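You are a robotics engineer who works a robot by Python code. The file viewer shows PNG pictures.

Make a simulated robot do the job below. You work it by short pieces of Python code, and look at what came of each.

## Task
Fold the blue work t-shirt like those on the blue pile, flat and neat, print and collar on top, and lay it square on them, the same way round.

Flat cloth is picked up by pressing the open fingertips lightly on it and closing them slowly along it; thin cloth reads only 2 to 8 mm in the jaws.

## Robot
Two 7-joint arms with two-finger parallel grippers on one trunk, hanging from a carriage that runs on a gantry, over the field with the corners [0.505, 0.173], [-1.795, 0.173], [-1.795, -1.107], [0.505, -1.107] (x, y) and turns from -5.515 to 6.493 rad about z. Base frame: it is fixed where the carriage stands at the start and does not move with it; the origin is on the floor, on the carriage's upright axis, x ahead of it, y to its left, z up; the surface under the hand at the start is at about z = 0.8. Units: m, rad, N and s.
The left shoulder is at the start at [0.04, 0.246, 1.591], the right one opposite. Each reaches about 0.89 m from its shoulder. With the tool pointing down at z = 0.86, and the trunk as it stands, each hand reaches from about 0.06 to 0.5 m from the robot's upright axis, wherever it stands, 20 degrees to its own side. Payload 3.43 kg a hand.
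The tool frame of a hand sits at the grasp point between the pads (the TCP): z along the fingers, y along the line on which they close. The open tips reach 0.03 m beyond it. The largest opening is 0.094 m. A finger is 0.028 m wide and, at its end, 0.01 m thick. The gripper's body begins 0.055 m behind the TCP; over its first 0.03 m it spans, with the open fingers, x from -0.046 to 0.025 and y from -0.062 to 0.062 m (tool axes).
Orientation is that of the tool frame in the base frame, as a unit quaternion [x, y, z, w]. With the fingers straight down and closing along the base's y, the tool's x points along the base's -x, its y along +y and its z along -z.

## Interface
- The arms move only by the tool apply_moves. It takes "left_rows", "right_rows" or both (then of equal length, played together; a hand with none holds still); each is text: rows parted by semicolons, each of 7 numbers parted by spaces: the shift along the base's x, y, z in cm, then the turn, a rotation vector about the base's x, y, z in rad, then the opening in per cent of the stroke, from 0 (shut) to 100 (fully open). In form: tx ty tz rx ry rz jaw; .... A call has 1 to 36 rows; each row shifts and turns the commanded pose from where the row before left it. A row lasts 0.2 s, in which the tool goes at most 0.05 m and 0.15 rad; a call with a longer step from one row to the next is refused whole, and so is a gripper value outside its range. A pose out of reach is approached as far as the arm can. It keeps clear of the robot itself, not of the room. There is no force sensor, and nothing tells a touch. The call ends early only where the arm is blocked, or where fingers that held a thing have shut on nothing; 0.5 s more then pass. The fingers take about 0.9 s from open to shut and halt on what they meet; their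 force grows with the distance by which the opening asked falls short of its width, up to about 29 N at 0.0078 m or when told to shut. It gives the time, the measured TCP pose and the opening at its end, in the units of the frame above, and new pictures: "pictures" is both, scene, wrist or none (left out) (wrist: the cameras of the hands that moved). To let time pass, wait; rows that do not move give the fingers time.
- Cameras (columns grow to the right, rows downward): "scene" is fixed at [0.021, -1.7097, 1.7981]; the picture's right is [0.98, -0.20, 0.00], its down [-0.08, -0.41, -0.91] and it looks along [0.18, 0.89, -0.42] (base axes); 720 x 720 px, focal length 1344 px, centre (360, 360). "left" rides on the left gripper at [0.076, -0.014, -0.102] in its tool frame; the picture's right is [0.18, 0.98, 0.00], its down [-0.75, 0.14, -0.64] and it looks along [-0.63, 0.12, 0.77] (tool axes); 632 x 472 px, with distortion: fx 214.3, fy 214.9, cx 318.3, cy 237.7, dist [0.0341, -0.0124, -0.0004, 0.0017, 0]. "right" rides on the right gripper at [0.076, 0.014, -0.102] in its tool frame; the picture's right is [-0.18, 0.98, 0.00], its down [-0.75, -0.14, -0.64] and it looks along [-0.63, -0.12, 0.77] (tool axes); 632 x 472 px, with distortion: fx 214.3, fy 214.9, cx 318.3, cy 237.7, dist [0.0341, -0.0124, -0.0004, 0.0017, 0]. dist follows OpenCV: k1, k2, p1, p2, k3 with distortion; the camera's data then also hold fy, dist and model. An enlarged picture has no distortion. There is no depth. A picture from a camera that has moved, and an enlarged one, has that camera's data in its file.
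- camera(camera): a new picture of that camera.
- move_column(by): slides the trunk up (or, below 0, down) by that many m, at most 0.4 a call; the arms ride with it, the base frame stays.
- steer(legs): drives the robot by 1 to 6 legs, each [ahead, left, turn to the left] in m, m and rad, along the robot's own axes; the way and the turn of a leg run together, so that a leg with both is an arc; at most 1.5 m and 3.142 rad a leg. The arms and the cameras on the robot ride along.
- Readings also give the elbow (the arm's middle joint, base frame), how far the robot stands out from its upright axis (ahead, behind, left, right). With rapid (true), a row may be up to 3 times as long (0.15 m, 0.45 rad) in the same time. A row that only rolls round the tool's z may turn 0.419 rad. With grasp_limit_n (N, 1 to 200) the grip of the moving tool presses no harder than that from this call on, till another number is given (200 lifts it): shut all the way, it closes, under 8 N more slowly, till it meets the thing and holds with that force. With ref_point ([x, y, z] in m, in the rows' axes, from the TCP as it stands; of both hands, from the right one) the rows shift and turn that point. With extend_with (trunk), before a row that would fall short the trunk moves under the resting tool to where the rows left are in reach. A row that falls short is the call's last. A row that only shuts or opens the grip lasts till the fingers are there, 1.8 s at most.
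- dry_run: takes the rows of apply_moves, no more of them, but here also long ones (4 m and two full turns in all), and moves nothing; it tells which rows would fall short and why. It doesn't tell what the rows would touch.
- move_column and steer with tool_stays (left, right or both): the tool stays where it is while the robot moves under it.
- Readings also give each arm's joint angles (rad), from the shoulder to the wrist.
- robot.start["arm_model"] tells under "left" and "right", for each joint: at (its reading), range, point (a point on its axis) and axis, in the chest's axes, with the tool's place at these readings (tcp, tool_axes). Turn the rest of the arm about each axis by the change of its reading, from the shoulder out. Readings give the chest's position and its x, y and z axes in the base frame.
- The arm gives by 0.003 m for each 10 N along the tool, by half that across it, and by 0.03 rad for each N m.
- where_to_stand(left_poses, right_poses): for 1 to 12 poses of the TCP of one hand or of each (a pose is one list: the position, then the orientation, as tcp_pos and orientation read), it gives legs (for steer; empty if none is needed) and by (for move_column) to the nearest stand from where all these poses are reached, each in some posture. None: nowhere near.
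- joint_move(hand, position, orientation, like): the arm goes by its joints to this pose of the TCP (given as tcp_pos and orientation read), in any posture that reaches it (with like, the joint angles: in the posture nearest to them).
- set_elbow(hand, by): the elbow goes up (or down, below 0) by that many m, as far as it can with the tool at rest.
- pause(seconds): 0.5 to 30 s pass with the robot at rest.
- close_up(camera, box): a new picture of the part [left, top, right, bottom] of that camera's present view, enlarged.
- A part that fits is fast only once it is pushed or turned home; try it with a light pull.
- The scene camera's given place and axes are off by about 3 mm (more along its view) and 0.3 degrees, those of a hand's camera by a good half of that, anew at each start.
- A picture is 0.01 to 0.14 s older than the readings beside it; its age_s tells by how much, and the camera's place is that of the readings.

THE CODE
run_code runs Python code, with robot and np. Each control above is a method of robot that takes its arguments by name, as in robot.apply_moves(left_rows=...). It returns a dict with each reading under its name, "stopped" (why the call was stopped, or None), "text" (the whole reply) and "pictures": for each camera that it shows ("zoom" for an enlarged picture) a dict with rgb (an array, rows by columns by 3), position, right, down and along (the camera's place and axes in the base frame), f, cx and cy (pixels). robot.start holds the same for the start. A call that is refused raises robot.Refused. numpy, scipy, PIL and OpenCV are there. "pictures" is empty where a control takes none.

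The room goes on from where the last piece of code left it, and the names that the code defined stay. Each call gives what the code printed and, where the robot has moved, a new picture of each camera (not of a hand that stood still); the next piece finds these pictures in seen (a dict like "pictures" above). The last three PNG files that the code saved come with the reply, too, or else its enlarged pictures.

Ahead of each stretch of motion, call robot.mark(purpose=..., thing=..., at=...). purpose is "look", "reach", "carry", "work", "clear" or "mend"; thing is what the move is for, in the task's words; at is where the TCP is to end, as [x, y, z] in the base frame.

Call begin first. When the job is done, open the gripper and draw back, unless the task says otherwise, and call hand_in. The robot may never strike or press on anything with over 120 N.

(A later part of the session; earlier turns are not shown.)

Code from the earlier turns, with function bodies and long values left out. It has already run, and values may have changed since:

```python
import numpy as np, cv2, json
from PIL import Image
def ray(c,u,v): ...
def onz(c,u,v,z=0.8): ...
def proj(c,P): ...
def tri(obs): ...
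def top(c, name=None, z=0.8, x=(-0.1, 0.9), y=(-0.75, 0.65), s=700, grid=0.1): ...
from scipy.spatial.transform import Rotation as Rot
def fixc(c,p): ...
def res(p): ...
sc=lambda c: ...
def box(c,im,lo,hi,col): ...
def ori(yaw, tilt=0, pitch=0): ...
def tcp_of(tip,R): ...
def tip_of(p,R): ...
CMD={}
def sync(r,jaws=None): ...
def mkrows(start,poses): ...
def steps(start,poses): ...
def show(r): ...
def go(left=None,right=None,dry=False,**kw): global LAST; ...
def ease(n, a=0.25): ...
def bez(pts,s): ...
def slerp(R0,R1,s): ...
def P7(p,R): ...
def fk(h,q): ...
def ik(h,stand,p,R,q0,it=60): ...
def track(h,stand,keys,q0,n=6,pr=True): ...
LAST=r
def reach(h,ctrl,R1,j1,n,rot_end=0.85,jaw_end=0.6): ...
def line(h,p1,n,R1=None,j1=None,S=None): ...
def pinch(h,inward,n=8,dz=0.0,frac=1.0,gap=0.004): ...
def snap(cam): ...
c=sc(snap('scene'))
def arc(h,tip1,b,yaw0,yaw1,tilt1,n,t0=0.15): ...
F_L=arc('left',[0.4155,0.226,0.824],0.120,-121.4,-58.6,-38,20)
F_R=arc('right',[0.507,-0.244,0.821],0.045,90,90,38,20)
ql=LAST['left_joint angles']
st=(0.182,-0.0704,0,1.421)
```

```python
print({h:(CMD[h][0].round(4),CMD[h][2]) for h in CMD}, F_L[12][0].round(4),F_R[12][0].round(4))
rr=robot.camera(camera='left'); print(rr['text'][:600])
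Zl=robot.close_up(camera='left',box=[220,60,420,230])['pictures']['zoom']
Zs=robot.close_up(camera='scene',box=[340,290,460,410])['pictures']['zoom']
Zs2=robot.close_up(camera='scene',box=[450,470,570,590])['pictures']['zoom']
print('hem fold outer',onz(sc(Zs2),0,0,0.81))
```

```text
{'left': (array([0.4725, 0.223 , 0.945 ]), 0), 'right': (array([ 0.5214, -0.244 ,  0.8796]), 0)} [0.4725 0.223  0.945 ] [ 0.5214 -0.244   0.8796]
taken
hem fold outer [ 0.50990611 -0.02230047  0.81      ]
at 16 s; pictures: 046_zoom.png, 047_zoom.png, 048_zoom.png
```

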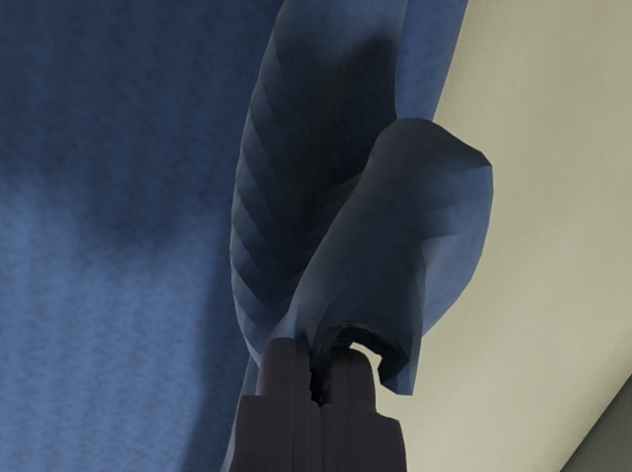

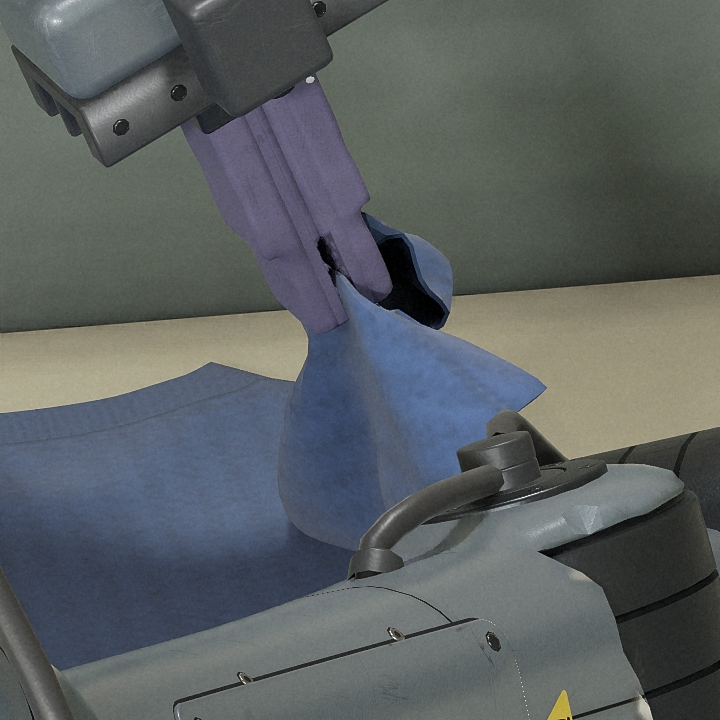

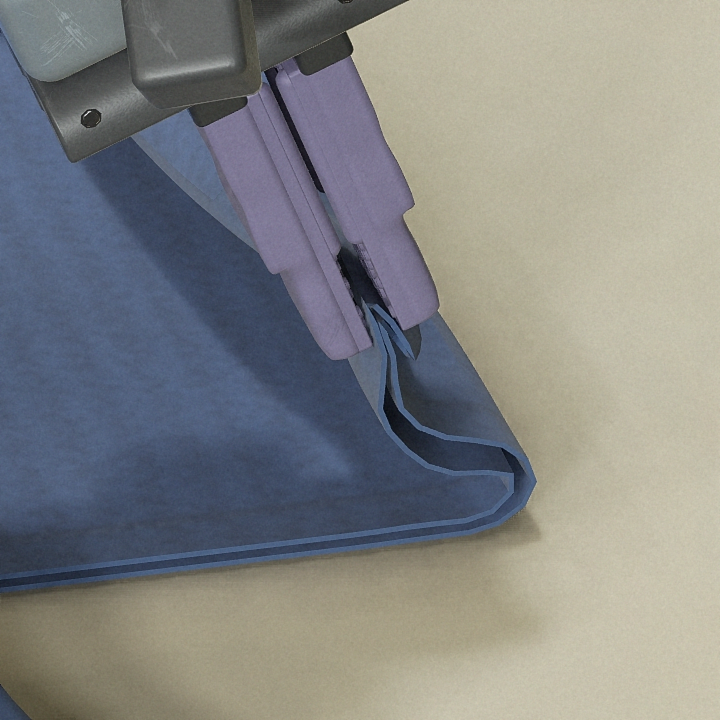

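```python
def ony(c,u,v,y):
    o,d=ray(c,u,v); return o+d*(y-o[1])/d[1]
def onx(c,u,v,x):
    o,d=ray(c,u,v); return o+d*(x-o[0])/d[0]
print('fold outer now',ony(sc(Zs2),537,485,-0.261), ony(sc(Zs2),490,440,-0.261))
r=go(F_L[13:],F_R[13:],pictures='none')
Zl=robot.close_up(camera='left',box=[180,20,480,245])['pictures']['zoom']
Zs=robot.close_up(camera='scene',box=[330,320,490,480])['pictures']['zoom']
Zs2=robot.close_up(camera='scene',box=[430,480,550,600])['pictures']['zoom']
```

```text
fold outer now [ 0.56870283 -0.261       0.81106878] [ 0.55696864 -0.261       0.82440696]
stopped: None clock 18.3
left [0.3992 0.2176 0.8471] err mm [-0.5  1.2 -0.5] rot err 0.004 open 0.0035 elbow [-0.007, 0.181, 1.168] q [-0.826, 0.031, -0.194, 1.979, 0.597, -0.508, -1.374]
right [ 0.489  -0.2433  0.8442] err mm [ 0.5  0.7 -0.4] rot err 0.004 open 0.0044 elbow [0.249, -0.523, 1.152] q [0.084, 0.742, -1.407, 1.859, 0.789, -0.892, -0.798]
robot [0.1838, -0.0669, 0.003] chest [0.1815, -0.0702, 1.4207] out [0.34, 0.26, 0.34, 0.52]
at 19 s; pictures: scene, right, left, 050_zoom.png, 051_zoom.png, 052_zoom.png
```

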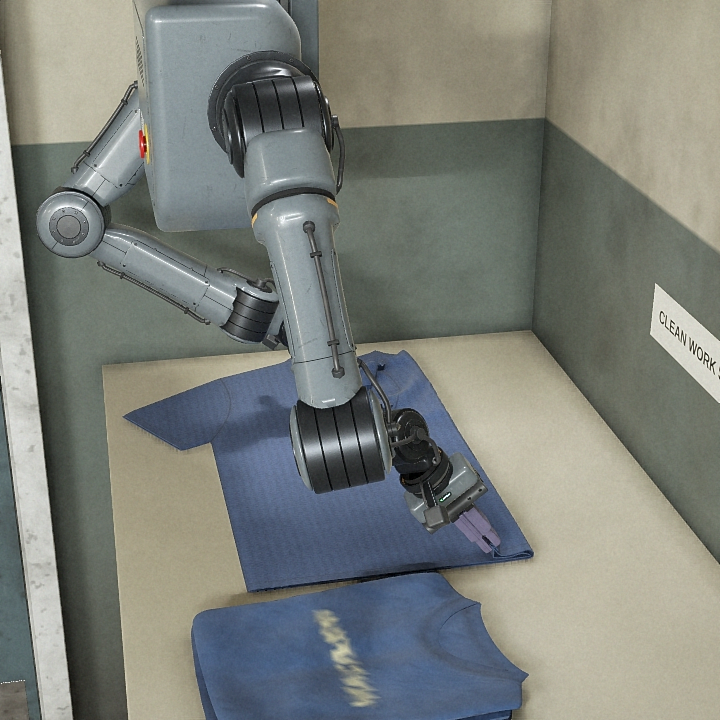

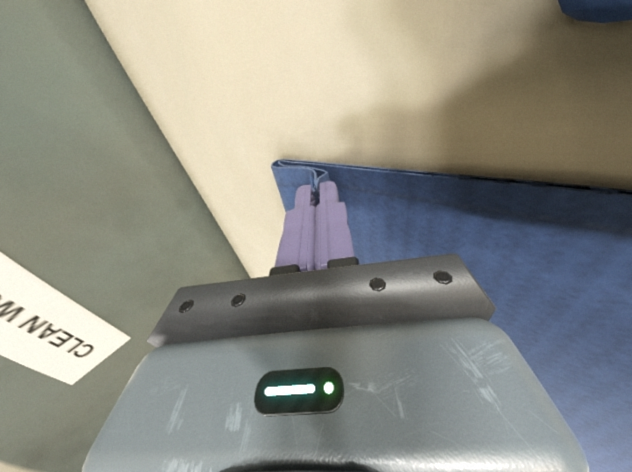

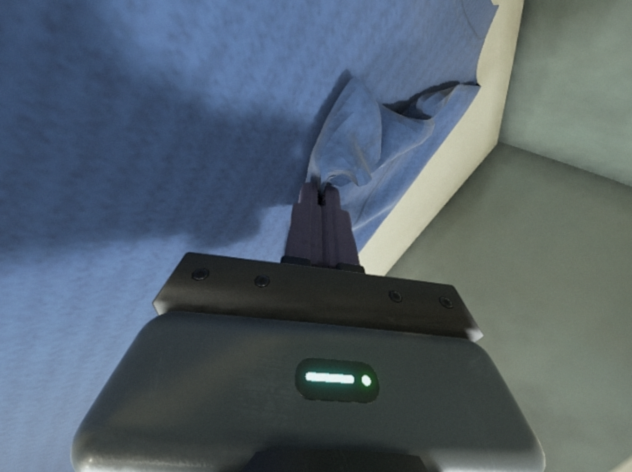

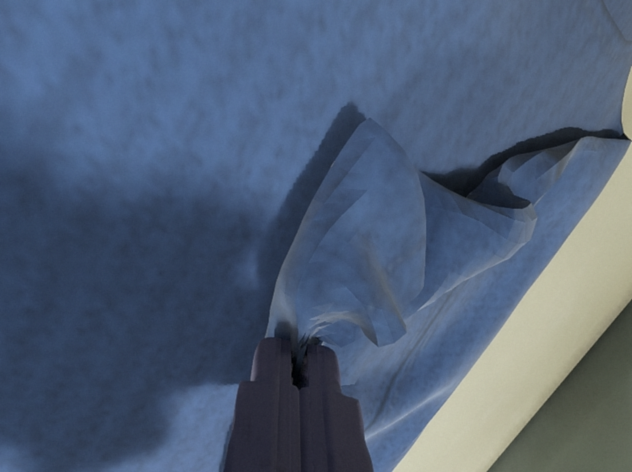

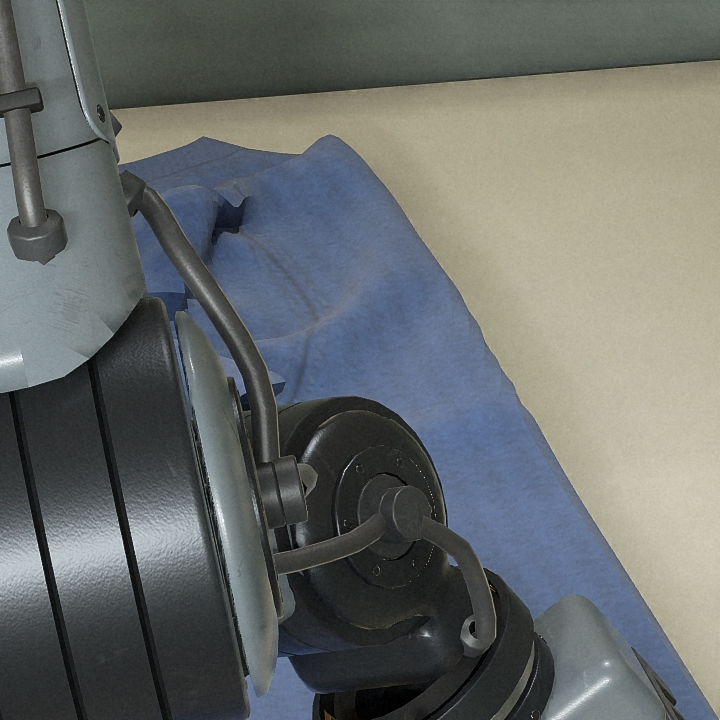

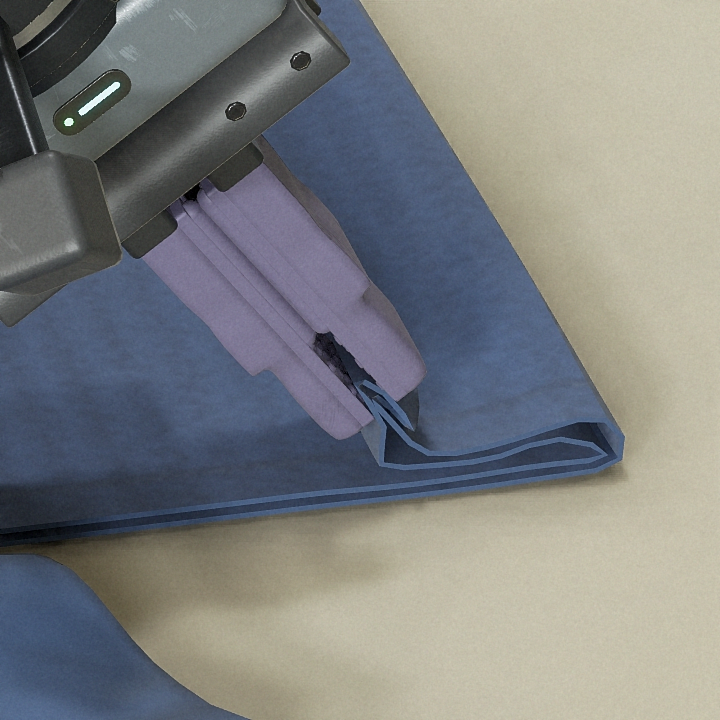

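```python
print('hem fold',ony(sc(Zs2),624,450,-0.261))
top(seen['left'],'t1.png',z=0.81,x=(0.25,0.7),y=(0.0,0.5),s=1600,grid=0.05)
top(sc(seen['scene']),'t2.png',z=0.808,x=(0,0.82),y=(-0.35,0.5),s=1100,grid=0.05)
top(seen['right'],'t3.png',z=0.808,x=(0.1,0.7),y=(-0.45,0.0),s=1400,grid=0.05)
```

```text
hem fold [ 0.56130261 -0.261       0.80546505]
at 19 s; pictures: t1.png, t2.png, t3.png
```

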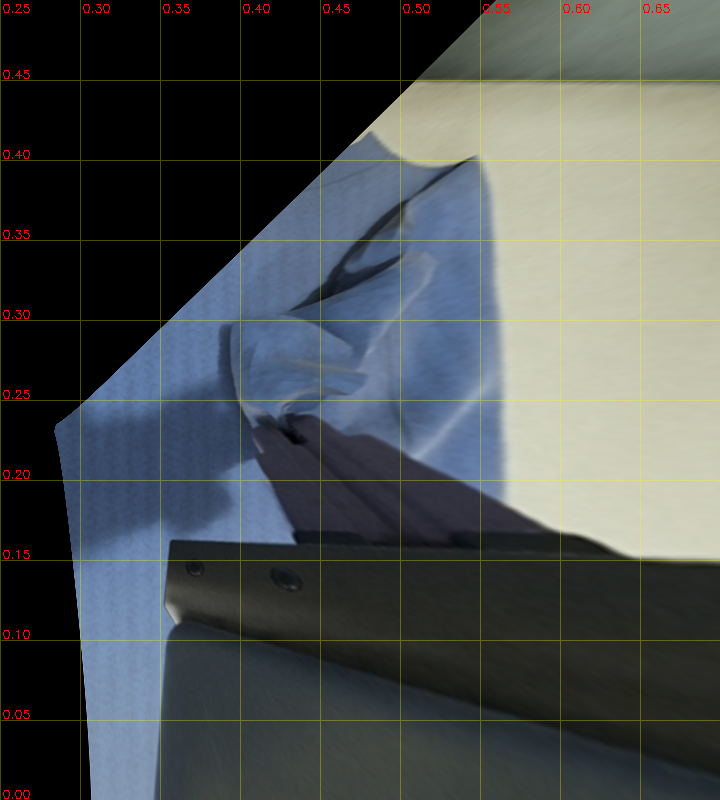

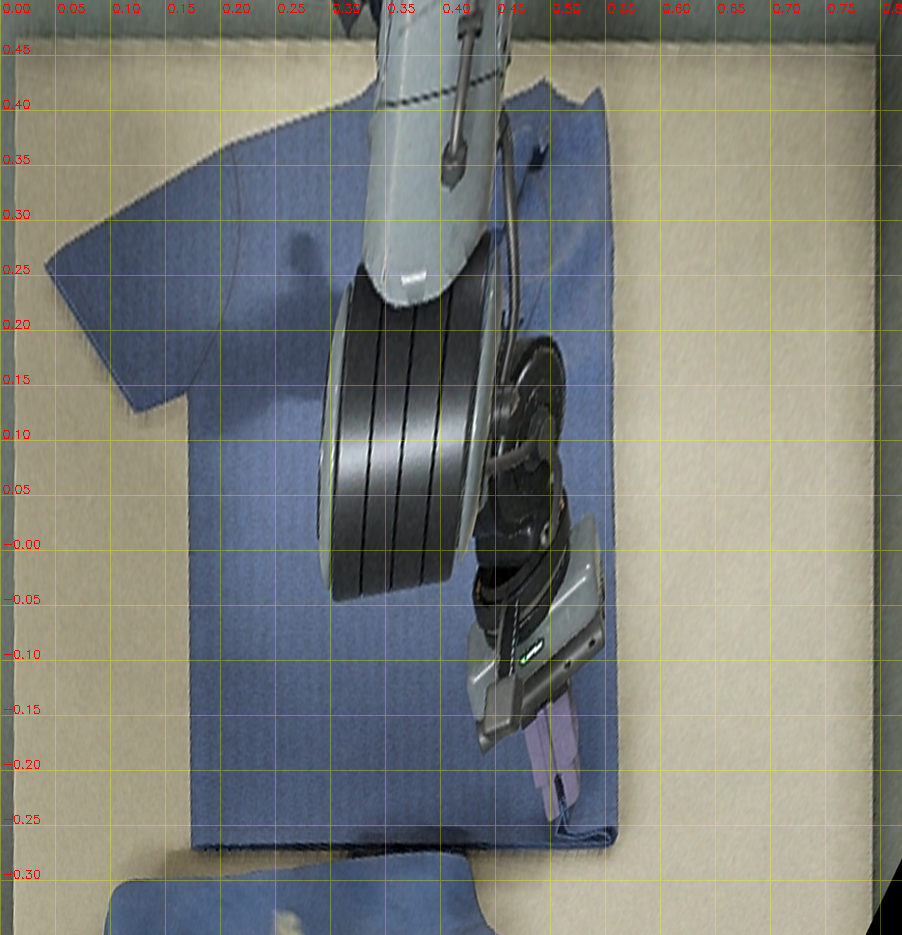

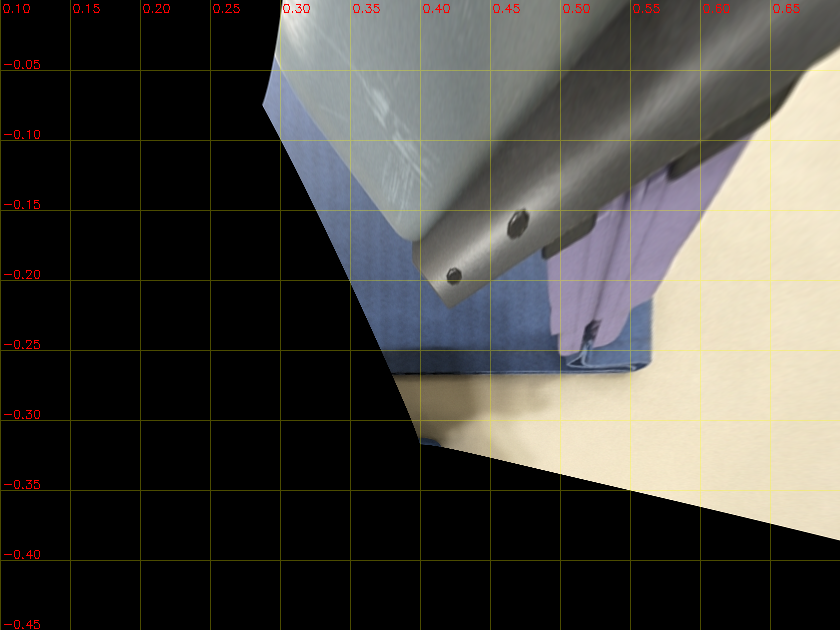

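```python
robot.mark(purpose='clear',thing='let go of the far flap of the blue t-shirt',at=[0.39,0.21,0.85])
pL=CMD['left'][0];pR=CMD['right'][0]
r=go(line('left',pL+[-0.008,-0.002,0.001],4,j1=30),line('right',pR+[-0.008,0,0.001],4,j1=30),pictures='none')
Zl=robot.close_up(camera='left',box=[200,40,460,260])['pictures']['zoom']
Zs2=robot.close_up(camera='scene',box=[430,480,550,600])['pictures']['zoom']
```

```text
stopped: None clock 19.7
left [0.3912 0.215  0.8476] err mm [-0.5  0.6 -1. ] rot err 0.005 open 0.0282 elbow [-0.012, 0.181, 1.173] q [-0.846, 0.033, -0.201, 1.986, 0.6, -0.496, -1.372]
right [ 0.4813 -0.2435  0.8453] err mm [ 0.8  0.5 -0.3] rot err 0.005 open 0.0286 elbow [0.246, -0.523, 1.1521] q [0.075, 0.745, -1.419, 1.869, 0.82, -0.89, -0.817]
robot [0.1838, -0.0669, 0.003] chest [0.1814, -0.0705, 1.4207] out [0.34, 0.27, 0.34, 0.52]
at 20 s; pictures: scene, right, left, 055_zoom.png, 056_zoom.png
```

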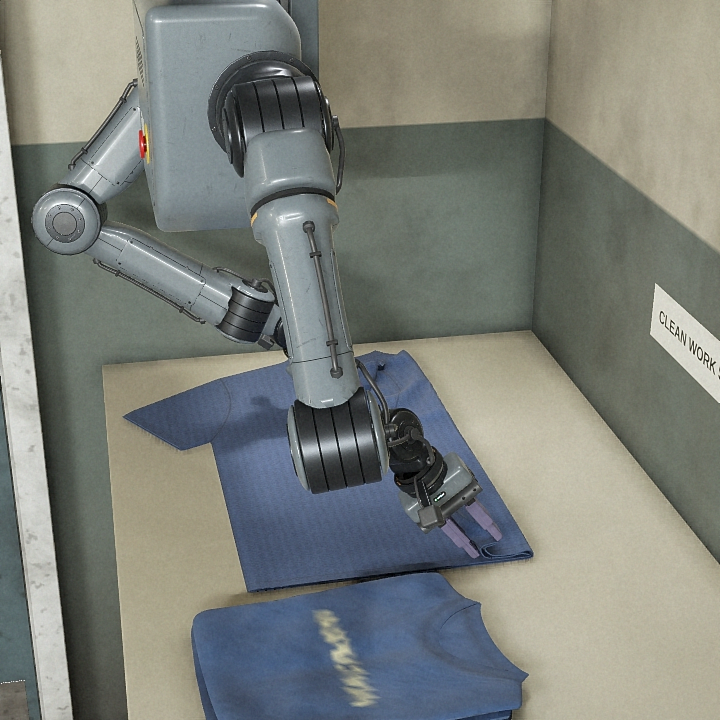

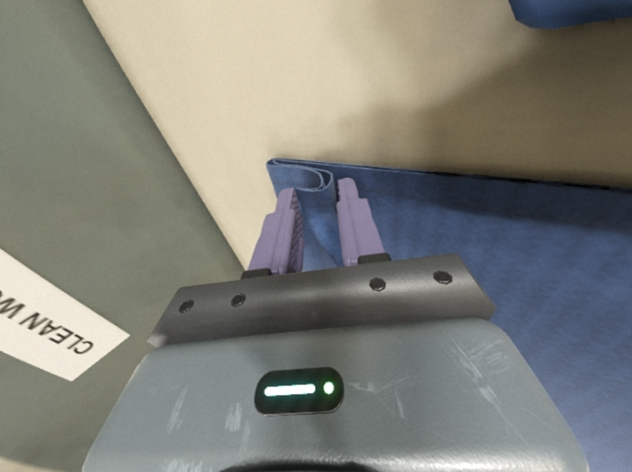

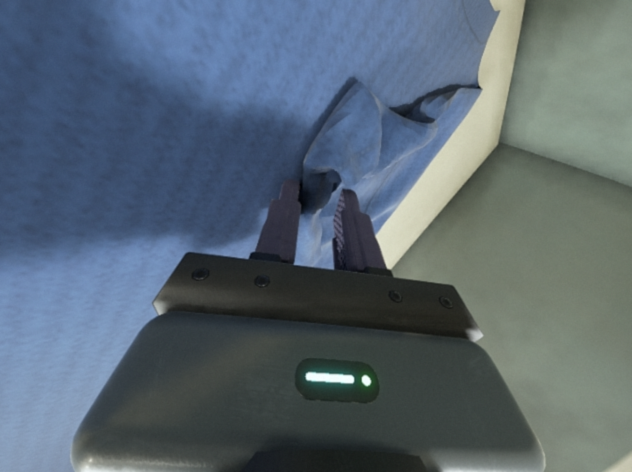

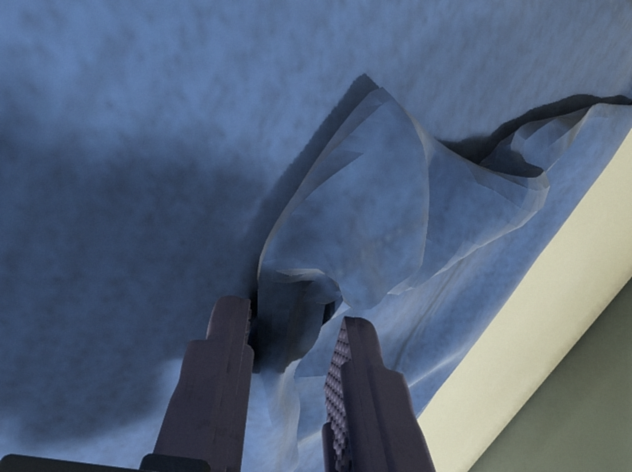

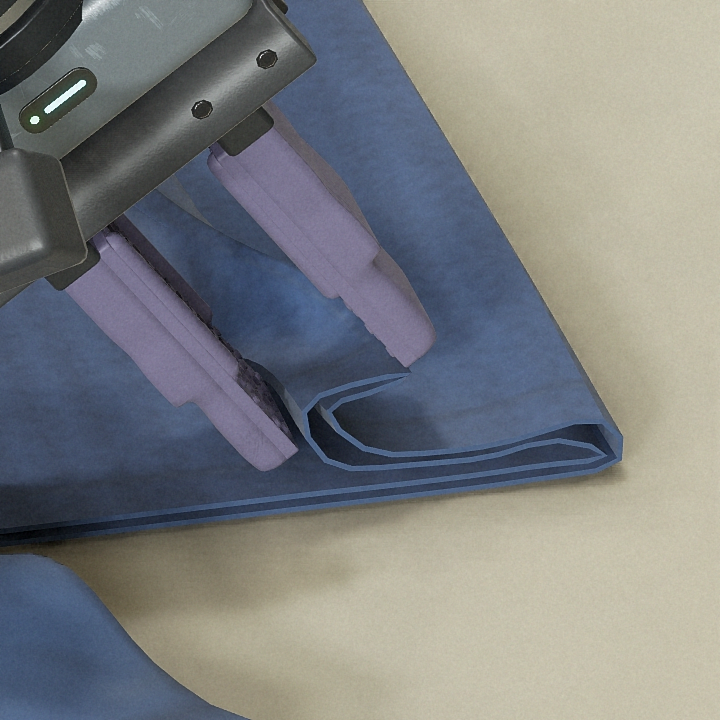

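```python
robot.mark(purpose='clear',thing='far hem corner of the blue t-shirt',at=[0.435,-0.244,0.875])
p0,R0,j0=CMD['right'];T0=tip_of(p0,R0);W=[]
for s in ease(9):
    T=bez([T0,T0+[-0.04,0,-0.006],[0.435,-0.244,0.815],[0.435,-0.244,0.845]],s)
    R=ori(90,38*(1-s)); W.append((tcp_of(T,R),R,30+13*s))
    w=(30+13*s)/100*0.094; print(T.round(3),round(T[2]-(w/2+0.008)*np.sin(np.radians(38*(1-s))),4))
r=go(None,W,pictures='none')
Zs=robot.close_up(camera='scene',box=[310,320,470,480])['pictures']['zoom']
Zs2=robot.close_up(camera='scene',box=[400,460,550,610])['pictures']['zoom']
```

```text
[ 0.494 -0.244  0.821] 0.808
[ 0.482 -0.244  0.82 ] 0.8074
[ 0.469 -0.244  0.819] 0.8078
[ 0.457 -0.244  0.819] 0.81
[ 0.448 -0.244  0.821] 0.8143
[ 0.441 -0.244  0.826] 0.8211
[ 0.437 -0.244  0.834] 0.831
[ 0.435 -0.244  0.841] 0.8406
[ 0.435 -0.244  0.845] 0.845
stopped: None clock 22.0
left [0.3915 0.215  0.8476] err mm [-0.2  0.6 -1. ] rot err 0.004 open 0.0282 elbow [-0.012, 0.18, 1.173] q [-0.846, 0.031, -0.201, 1.986, 0.6, -0.496, -1.374]
right [ 0.4343 -0.2446  0.874 ] err mm [-0.7 -0.6 -1. ] rot err 0.002 open 0.0396 elbow [0.12, -0.317, 1.096] q [-0.393, 0.0, -0.003, 1.963, -1.157, -1.573, -0.412]
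robot [0.1838, -0.067, 0.003] chest [0.1815, -0.0705, 1.4205] out [0.3, 0.27, 0.34, 0.3]
at 22 s; pictures: scene, right, 059_zoom.png, 060_zoom.png
```

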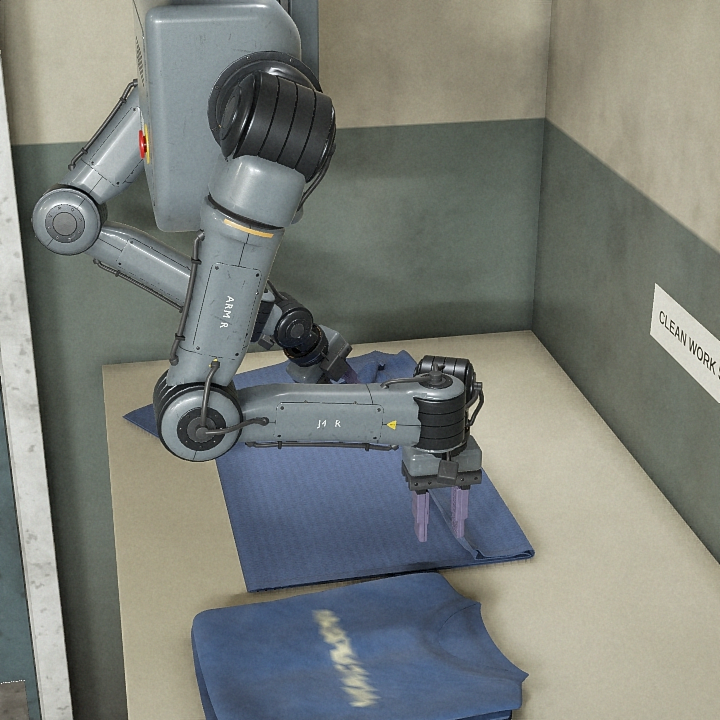

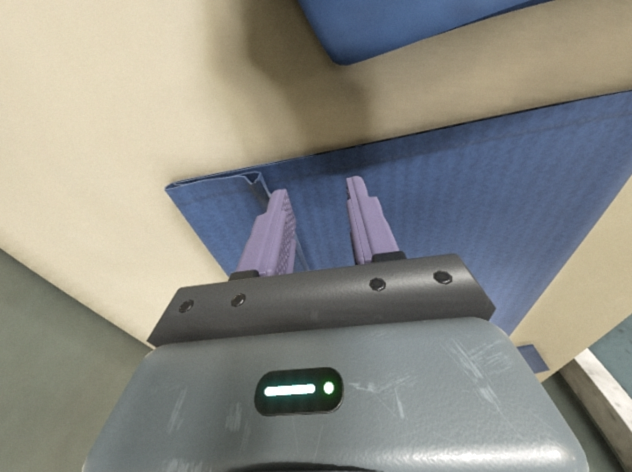

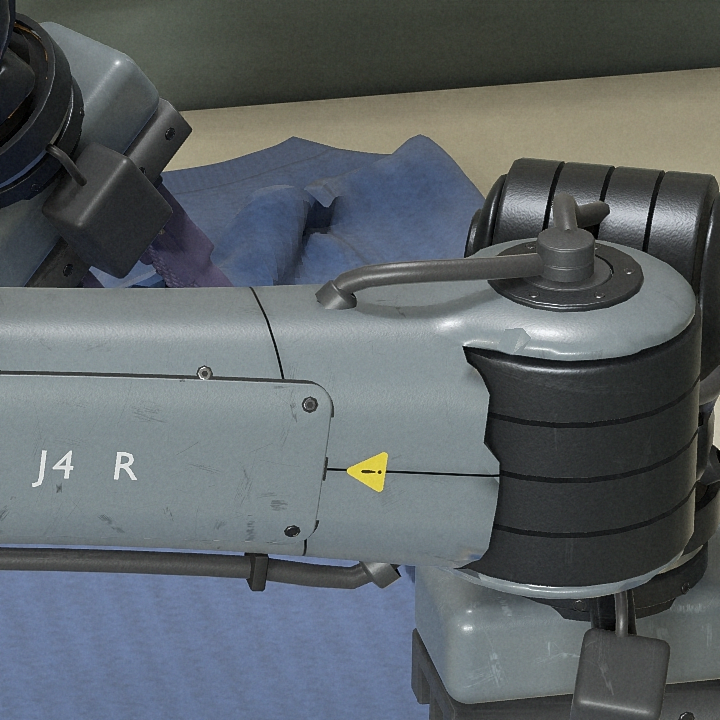

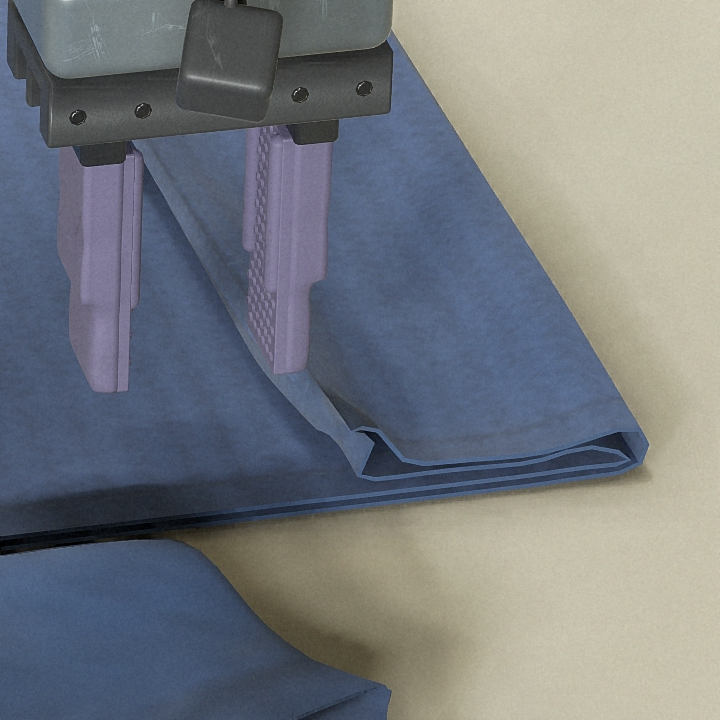

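```python
Zr=robot.close_up(camera='right',box=[160,140,340,275])['pictures']['zoom']
Zl=robot.close_up(camera='left',box=[260,60,440,270])['pictures']['zoom']
print('lip',ony(sc(Zs2),362,476,-0.261),ony(sc(Zs2),374,430,-0.261),ony(sc(Zs2),352,432,-0.261))
top(sc(seen['scene']),'t2.png',z=0.808,x=(0.3,0.65),y=(-0.3,0.05),s=2000,grid=0.05)
Image.fromarray(Zr['rgb']).save('a.png');Image.fromarray(Zl['rgb']).save('b.png')
```

```text
lip [ 0.47958036 -0.261       0.80980304] [ 0.48247307 -0.261       0.82440837] [ 0.47616742 -0.261       0.82459038]
at 22 s; pictures: t2.png, a.png, b.png
```

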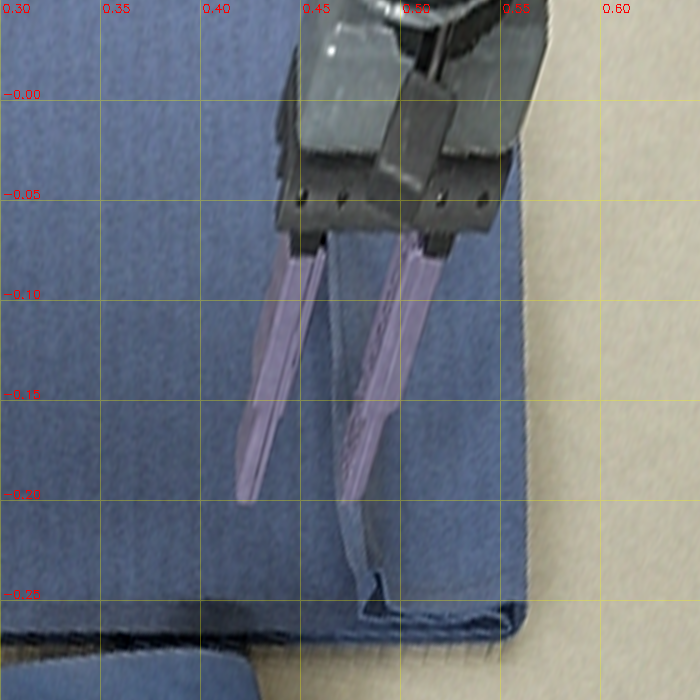

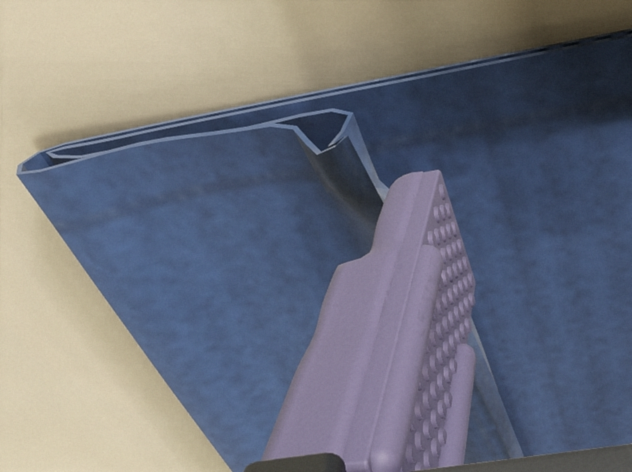

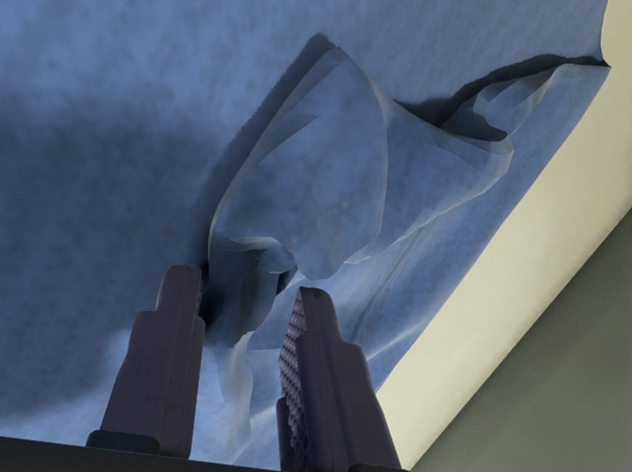

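```python
ZlA=Zl; LA=snap('left')
robot.mark(purpose='mend',thing='turned-back tip of the far sleeve',at=[0.45,0.255,0.89])
p0,R0,j0=CMD['left'];T0=tip_of(p0,R0);W=[]
for s in ease(11):
    T=bez([T0,T0+[-0.035,-0.015,0.012],[0.38,0.22,0.875],[0.45,0.255,0.865]],s)
    R=ori(-58.6+(-90+58.6)*s,-38*(1-s)); W.append((tcp_of(T,R),R,30+20*s))
print(steps(CMD['left'],W))
r=go(W,None,pictures='none')
Zl=robot.close_up(camera='left',box=[200,40,460,260])['pictures']['zoom']
Zs=robot.close_up(camera='scene',box=[320,310,440,430])['pictures']['zoom']
```

```text
(np.float64(0.0211), 0.099)
stopped: stopped in row 9 (left hand): the arm was blocked; the commanded pose is now the measured one clock 26.2
left [0.4093 0.2347 0.8938] err mm [-40.7 -20.3  -1.2] rot err 0.184 open 0.0431 elbow [0.1311, 0.4151, 1.196] q [-0.51, 0.798, -0.154, 2.14, -1.038, -1.011, 0.18]
right [ 0.4358 -0.2432  0.8747] err mm [ 0.8  0.8 -0.3] rot err 0.003 open 0.0396 elbow [0.122, -0.316, 1.095] q [-0.389, 0.0, -0.009, 1.963, -1.154, -1.576, -0.41]
robot [0.1839, -0.0669, 0.003] chest [0.1815, -0.0706, 1.4204] out [0.3, 0.12, 0.57, 0.3]
at 26 s; pictures: scene, left, 066_zoom.png, 067_zoom.png
```

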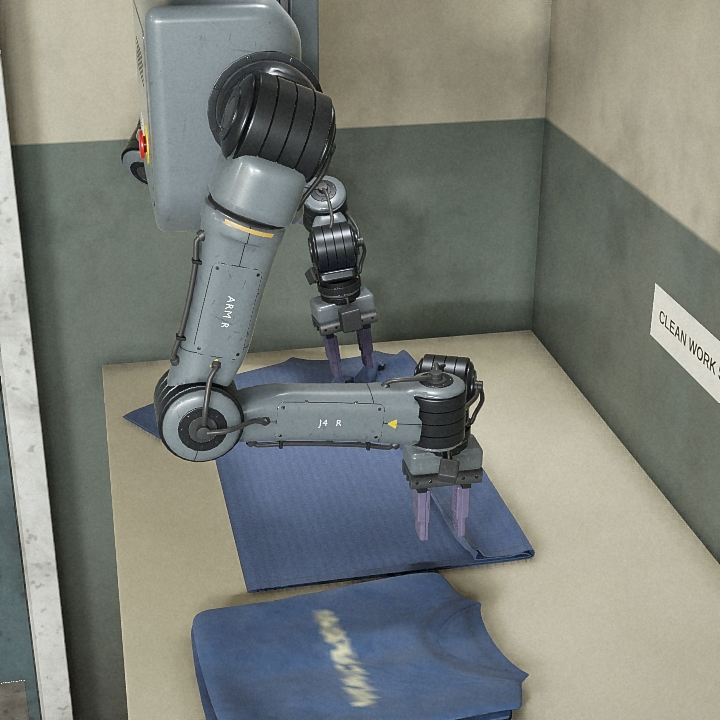

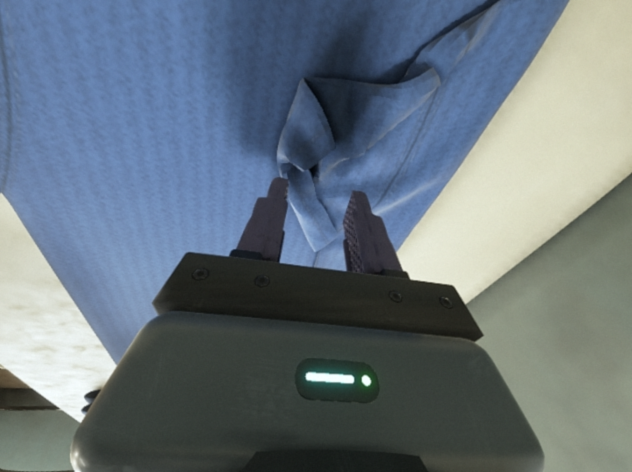

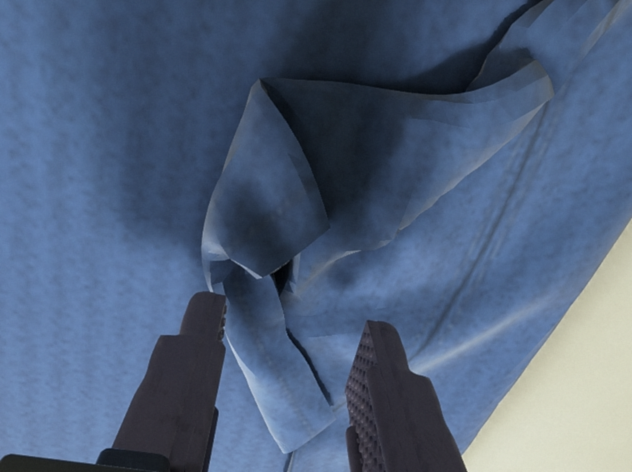

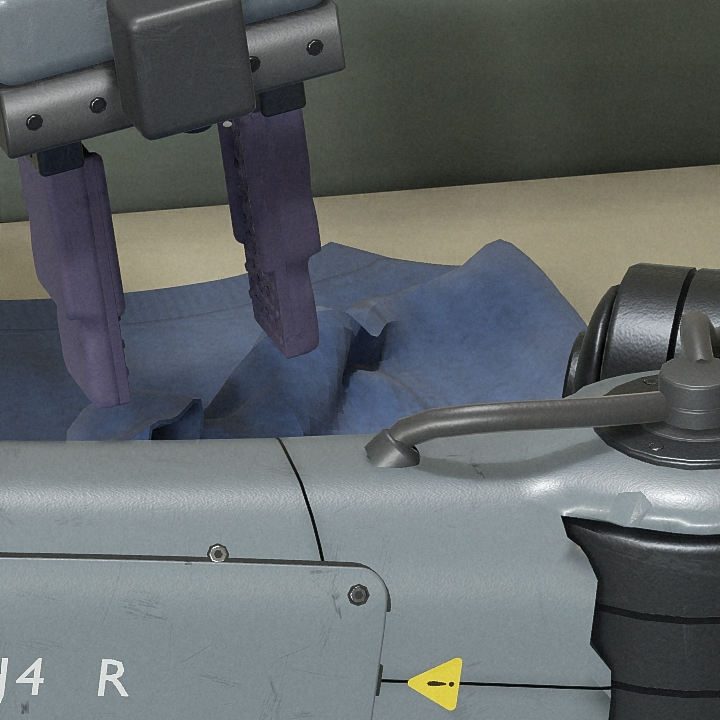

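```python
ZlB=Zl; LB=seen['left']; ZsB=Zs
CMD['left']=(np.array(LAST['left_tcp_pos']),Rot.from_quat(LAST['left_orientation']),46)
robot.mark(purpose='mend',thing='left elbow, away from the wall',at=[float(x) for x in CMD['left'][0]])
r=robot.set_elbow(hand='left',by=-0.08); show(r); LAST=r; print(r['text'][:200])
```

```text
stopped: None clock 28.1
left [0.4093 0.2353 0.894 ] err mm [0.  0.6 0.2] rot err 0.003 open 0.0431 elbow [0.062, 0.206, 1.121] q [-0.574, 0.058, 0.363, 2.129, -1.162, -1.286, -0.55]
right [ 0.4359 -0.2425  0.8748] err mm [ 0.9  1.5 -0.2] rot err 0.004 open 0.0396 elbow [0.122, -0.316, 1.095] q [-0.391, -0.002, -0.007, 1.963, -1.155, -1.576, -0.412]
robot [0.1838, -0.0669, 0.003] chest [0.1815, -0.0702, 1.4203] out [0.3, 0.19, 0.42, 0.3]
clock: 28.1
left_tcp_pos: [0.4093, 0.2353, 0.894]
left_orientation: [0.662, 0.747, 0.053, 0.047]
left_opening: 0.0431
left_joint angles: [-0.574, 0.058, 0.363, 2.129, -1.162, -1.286, -0.55]
left_elbow
at 28 s; pictures: scene
```

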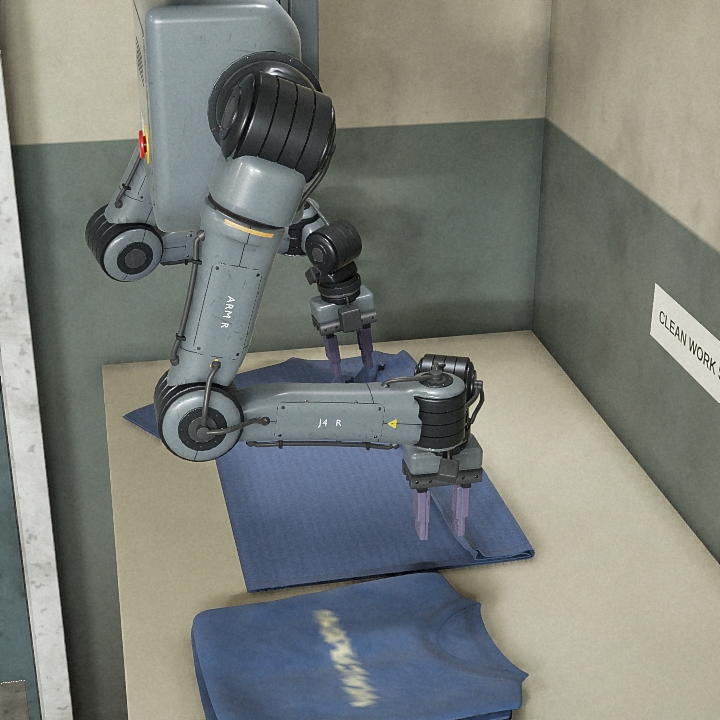

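```python
print('tip',tri([(ZlB,329,227),(sc(ZsB),200,401)]))
print('foldback',tri([(ZlB,261,80),(ZlA,337,47)]))
print('pleat',tri([(ZlB,552,92),(ZlA,512,152)]),tri([(ZlB,545,70),(sc(ZsB),345,310)]))
for n,uv in dict(tip=(329,227),c2=(262,278),low=(333,405),lowfold=(285,453),left=(203,250)).items(): print(n,onz(ZlB,*uv,0.825).round(3))
top(snap('left'),'t1.png',z=0.818,x=(0.25,0.6),y=(0.08,0.45),s=2200,grid=0.05)
Zl=robot.close_up(camera='left',box=[255,100,375,190])['pictures']['zoom']
Image.fromarray(Zl['rgb']).save('a.png')
```

```text
tip (array([0.42109708, 0.26582887, 0.83780627]), [0.0007821324939106749, 0.0007821324939107923])
foldback (array([0.39109453, 0.29589074, 0.8133947 ]), [1.568849465357864e-05, 1.568849465354769e-05])
pleat (array([0.47408041, 0.32131744, 0.8320006 ]), [0.0015262561903432073, 0.00152625619034333]) (array([0.47302565, 0.32425918, 0.8323415 ]), [0.0034047753002314765, 0.00340477530023164])
tip [0.424 0.263 0.825]
c2 [0.406 0.238 0.825]
low [0.455 0.186 0.825]
lowfold [0.442 0.151 0.825]
left [0.383 0.243 0.825]
at 28 s; pictures: t1.png, a.png
```

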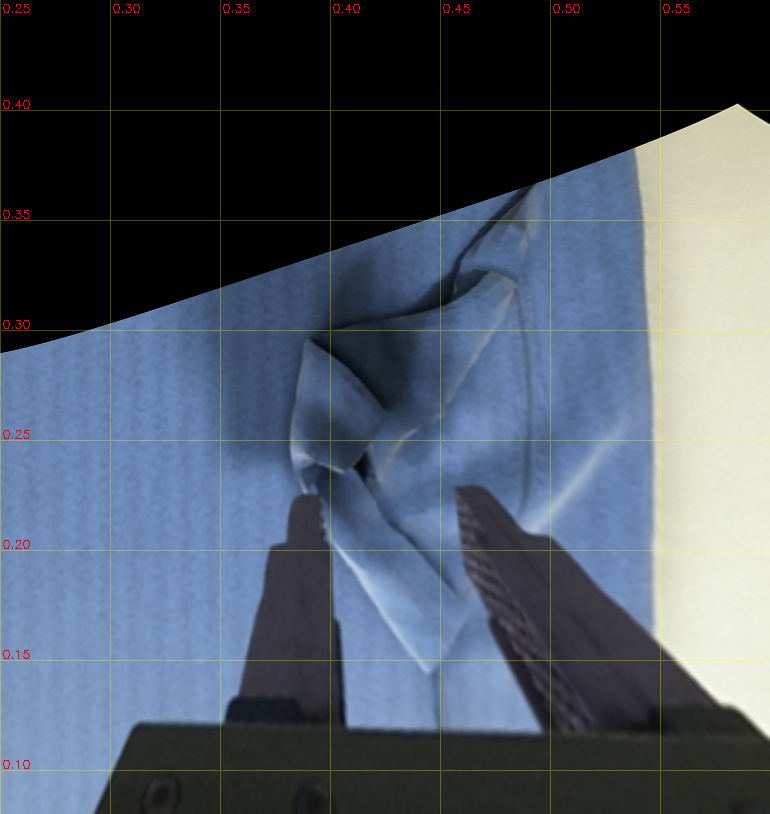

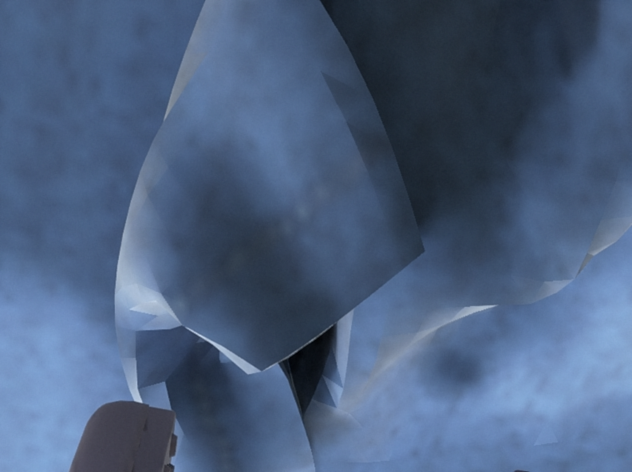

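```python
KL2=[([0.405,0.27,0.85],ori(-90)),(tcp_of([0.35,0.28,0.82],ori(-90,-25)),ori(-90,-25)),([0.25,0.27,0.89],ori(-80)),([0.075,0.26,0.83],ori(-75)),([0.28,0.26,1.0],ori(-90,12)),(tcp_of([0.485,0.26,0.83],ori(-105,30)),ori(-105,30))]
KR2=[([0.2,-0.244,0.83],ori(90)),([0.28,-0.244,0.89],ori(90,-12)),(tcp_of([0.35,-0.244,0.822],ori(90,-30)),ori(90,-30))]
for st in [(0.08,-0.186,0,1.42),(0.04,-0.186,0,1.42)]:
    print(st); track('left',st,KL2,LAST['left_joint angles']); track('right',st,KR2,LAST['right_joint angles'])
print(robot.where_to_stand(left_poses=[P7(*k) for k in KL2],right_poses=[P7(*k) for k in KR2])['text'])
```

```text
(0.08, -0.186, 0, 1.42)
  left [0.405 0.27  0.85 ] e 0.0001 q [-0.02  0.11  0.75  1.49 -1.33 -1.48 -0.99] elb [0.14 0.12 1.08]
  left [0.337 0.28  0.847] e 0.0000 q [-0.48  0.07  0.75  1.77 -0.93 -0.78 -1.29] elb [-0.02  0.1   1.11]
  left [0.25 0.27 0.89] e 0.0000 q [-0.7   0.57  0.49  1.94 -1.39 -0.83 -0.13] elb [-0.04  0.26  1.19]
  left [0.075 0.26  0.83 ] e 0.0001 q [-1.1   0.24  0.55  1.89 -0.82 -0.69 -0.78] elb [-0.16  0.16  1.25]
  left [0.28 0.26 1.  ] e 0.0000 q [-0.75  1.39  0.26  2.15 -1.41 -0.29  0.49] elb [0.11 0.39 1.36]
  left [0.499 0.256 0.856] e 0.0001 q [ 1.04  0.35 -1.99  0.3  -1.41  0.27 -0.24] elb [0.4  0.15 1.24]
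  right [ 0.2   -0.244  0.83 ] e 0.0000 q [-0.12  0.49 -1.1   1.91 -0.62 -1.38  0.2 ] elb [ 0.1  -0.57  1.11]
  right [ 0.28  -0.244  0.89 ] e 0.0000 q [-0.43 -0.18 -0.24  1.91 -0.95 -1.84 -0.44] elb [ 0.01 -0.37  1.11]
  right [ 0.365 -0.244  0.848] e 0.0001 q [-0.08 -0.24 -0.16  1.44 -0.4  -1.96 -0.95] elb [ 0.13 -0.35  1.09]
(0.04, -0.186, 0, 1.42)
  left [0.405 0.27  0.85 ] e 0.0001 q [ 0.05  0.18  0.63  1.39 -1.26 -1.44 -0.96] elb [0.12 0.14 1.09]
  left [0.337 0.28  0.847] e 0.0000 q [-0.43  0.16  0.64  1.72 -0.88 -0.79 -1.22] elb [-0.04  0.13  1.11]
  left [0.25 0.27 0.89] e 0.0002 q [-0.59  0.69  0.36  1.88 -1.39 -0.79 -0.02] elb [-0.04  0.28  1.19]
  left [0.075 0.26  0.83 ] e 0.0000 q [-1.07  0.4   0.45  1.9  -0.81 -0.7  -0.59] elb [-0.18  0.21  1.25]
  left [0.28 0.26 1.  ] e 0.0000 q [-0.06  1.43 -0.4   2.06 -1.42 -0.24  0.51] elb [0.11 0.39 1.36]
  left [0.499 0.256 0.856] e 0.0172 q [ 1.17  0.32 -2.52  0.5  -1.14  0.72  0.09] elb [0.37 0.15 1.27]
  right [ 0.2   -0.244  0.83 ] e 0.0000 q [-0.16  0.41 -0.92  1.87 -0.72 -1.4   0.12] elb [ 0.05 -0.55  1.1 ]
  right [ 0.28  -0.244  0.89 ] e 0.0000 q [-0.33 -0.24 -0.16  1.83 -0.99 -1.88 -0.46] elb [ 0.   -0.35  1.1 ]
  right [ 0.365 -0.244  0.848] e 0.0000 q [ 0.05 -0.28 -0.07  1.3  -0.52 -1.96 -0.87] elb [ 0.13 -0.34  1.1 ]
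legs: [[0.0, -0.075, 0.0]]
by: 0.0
at 28 s; pictures: scene
```

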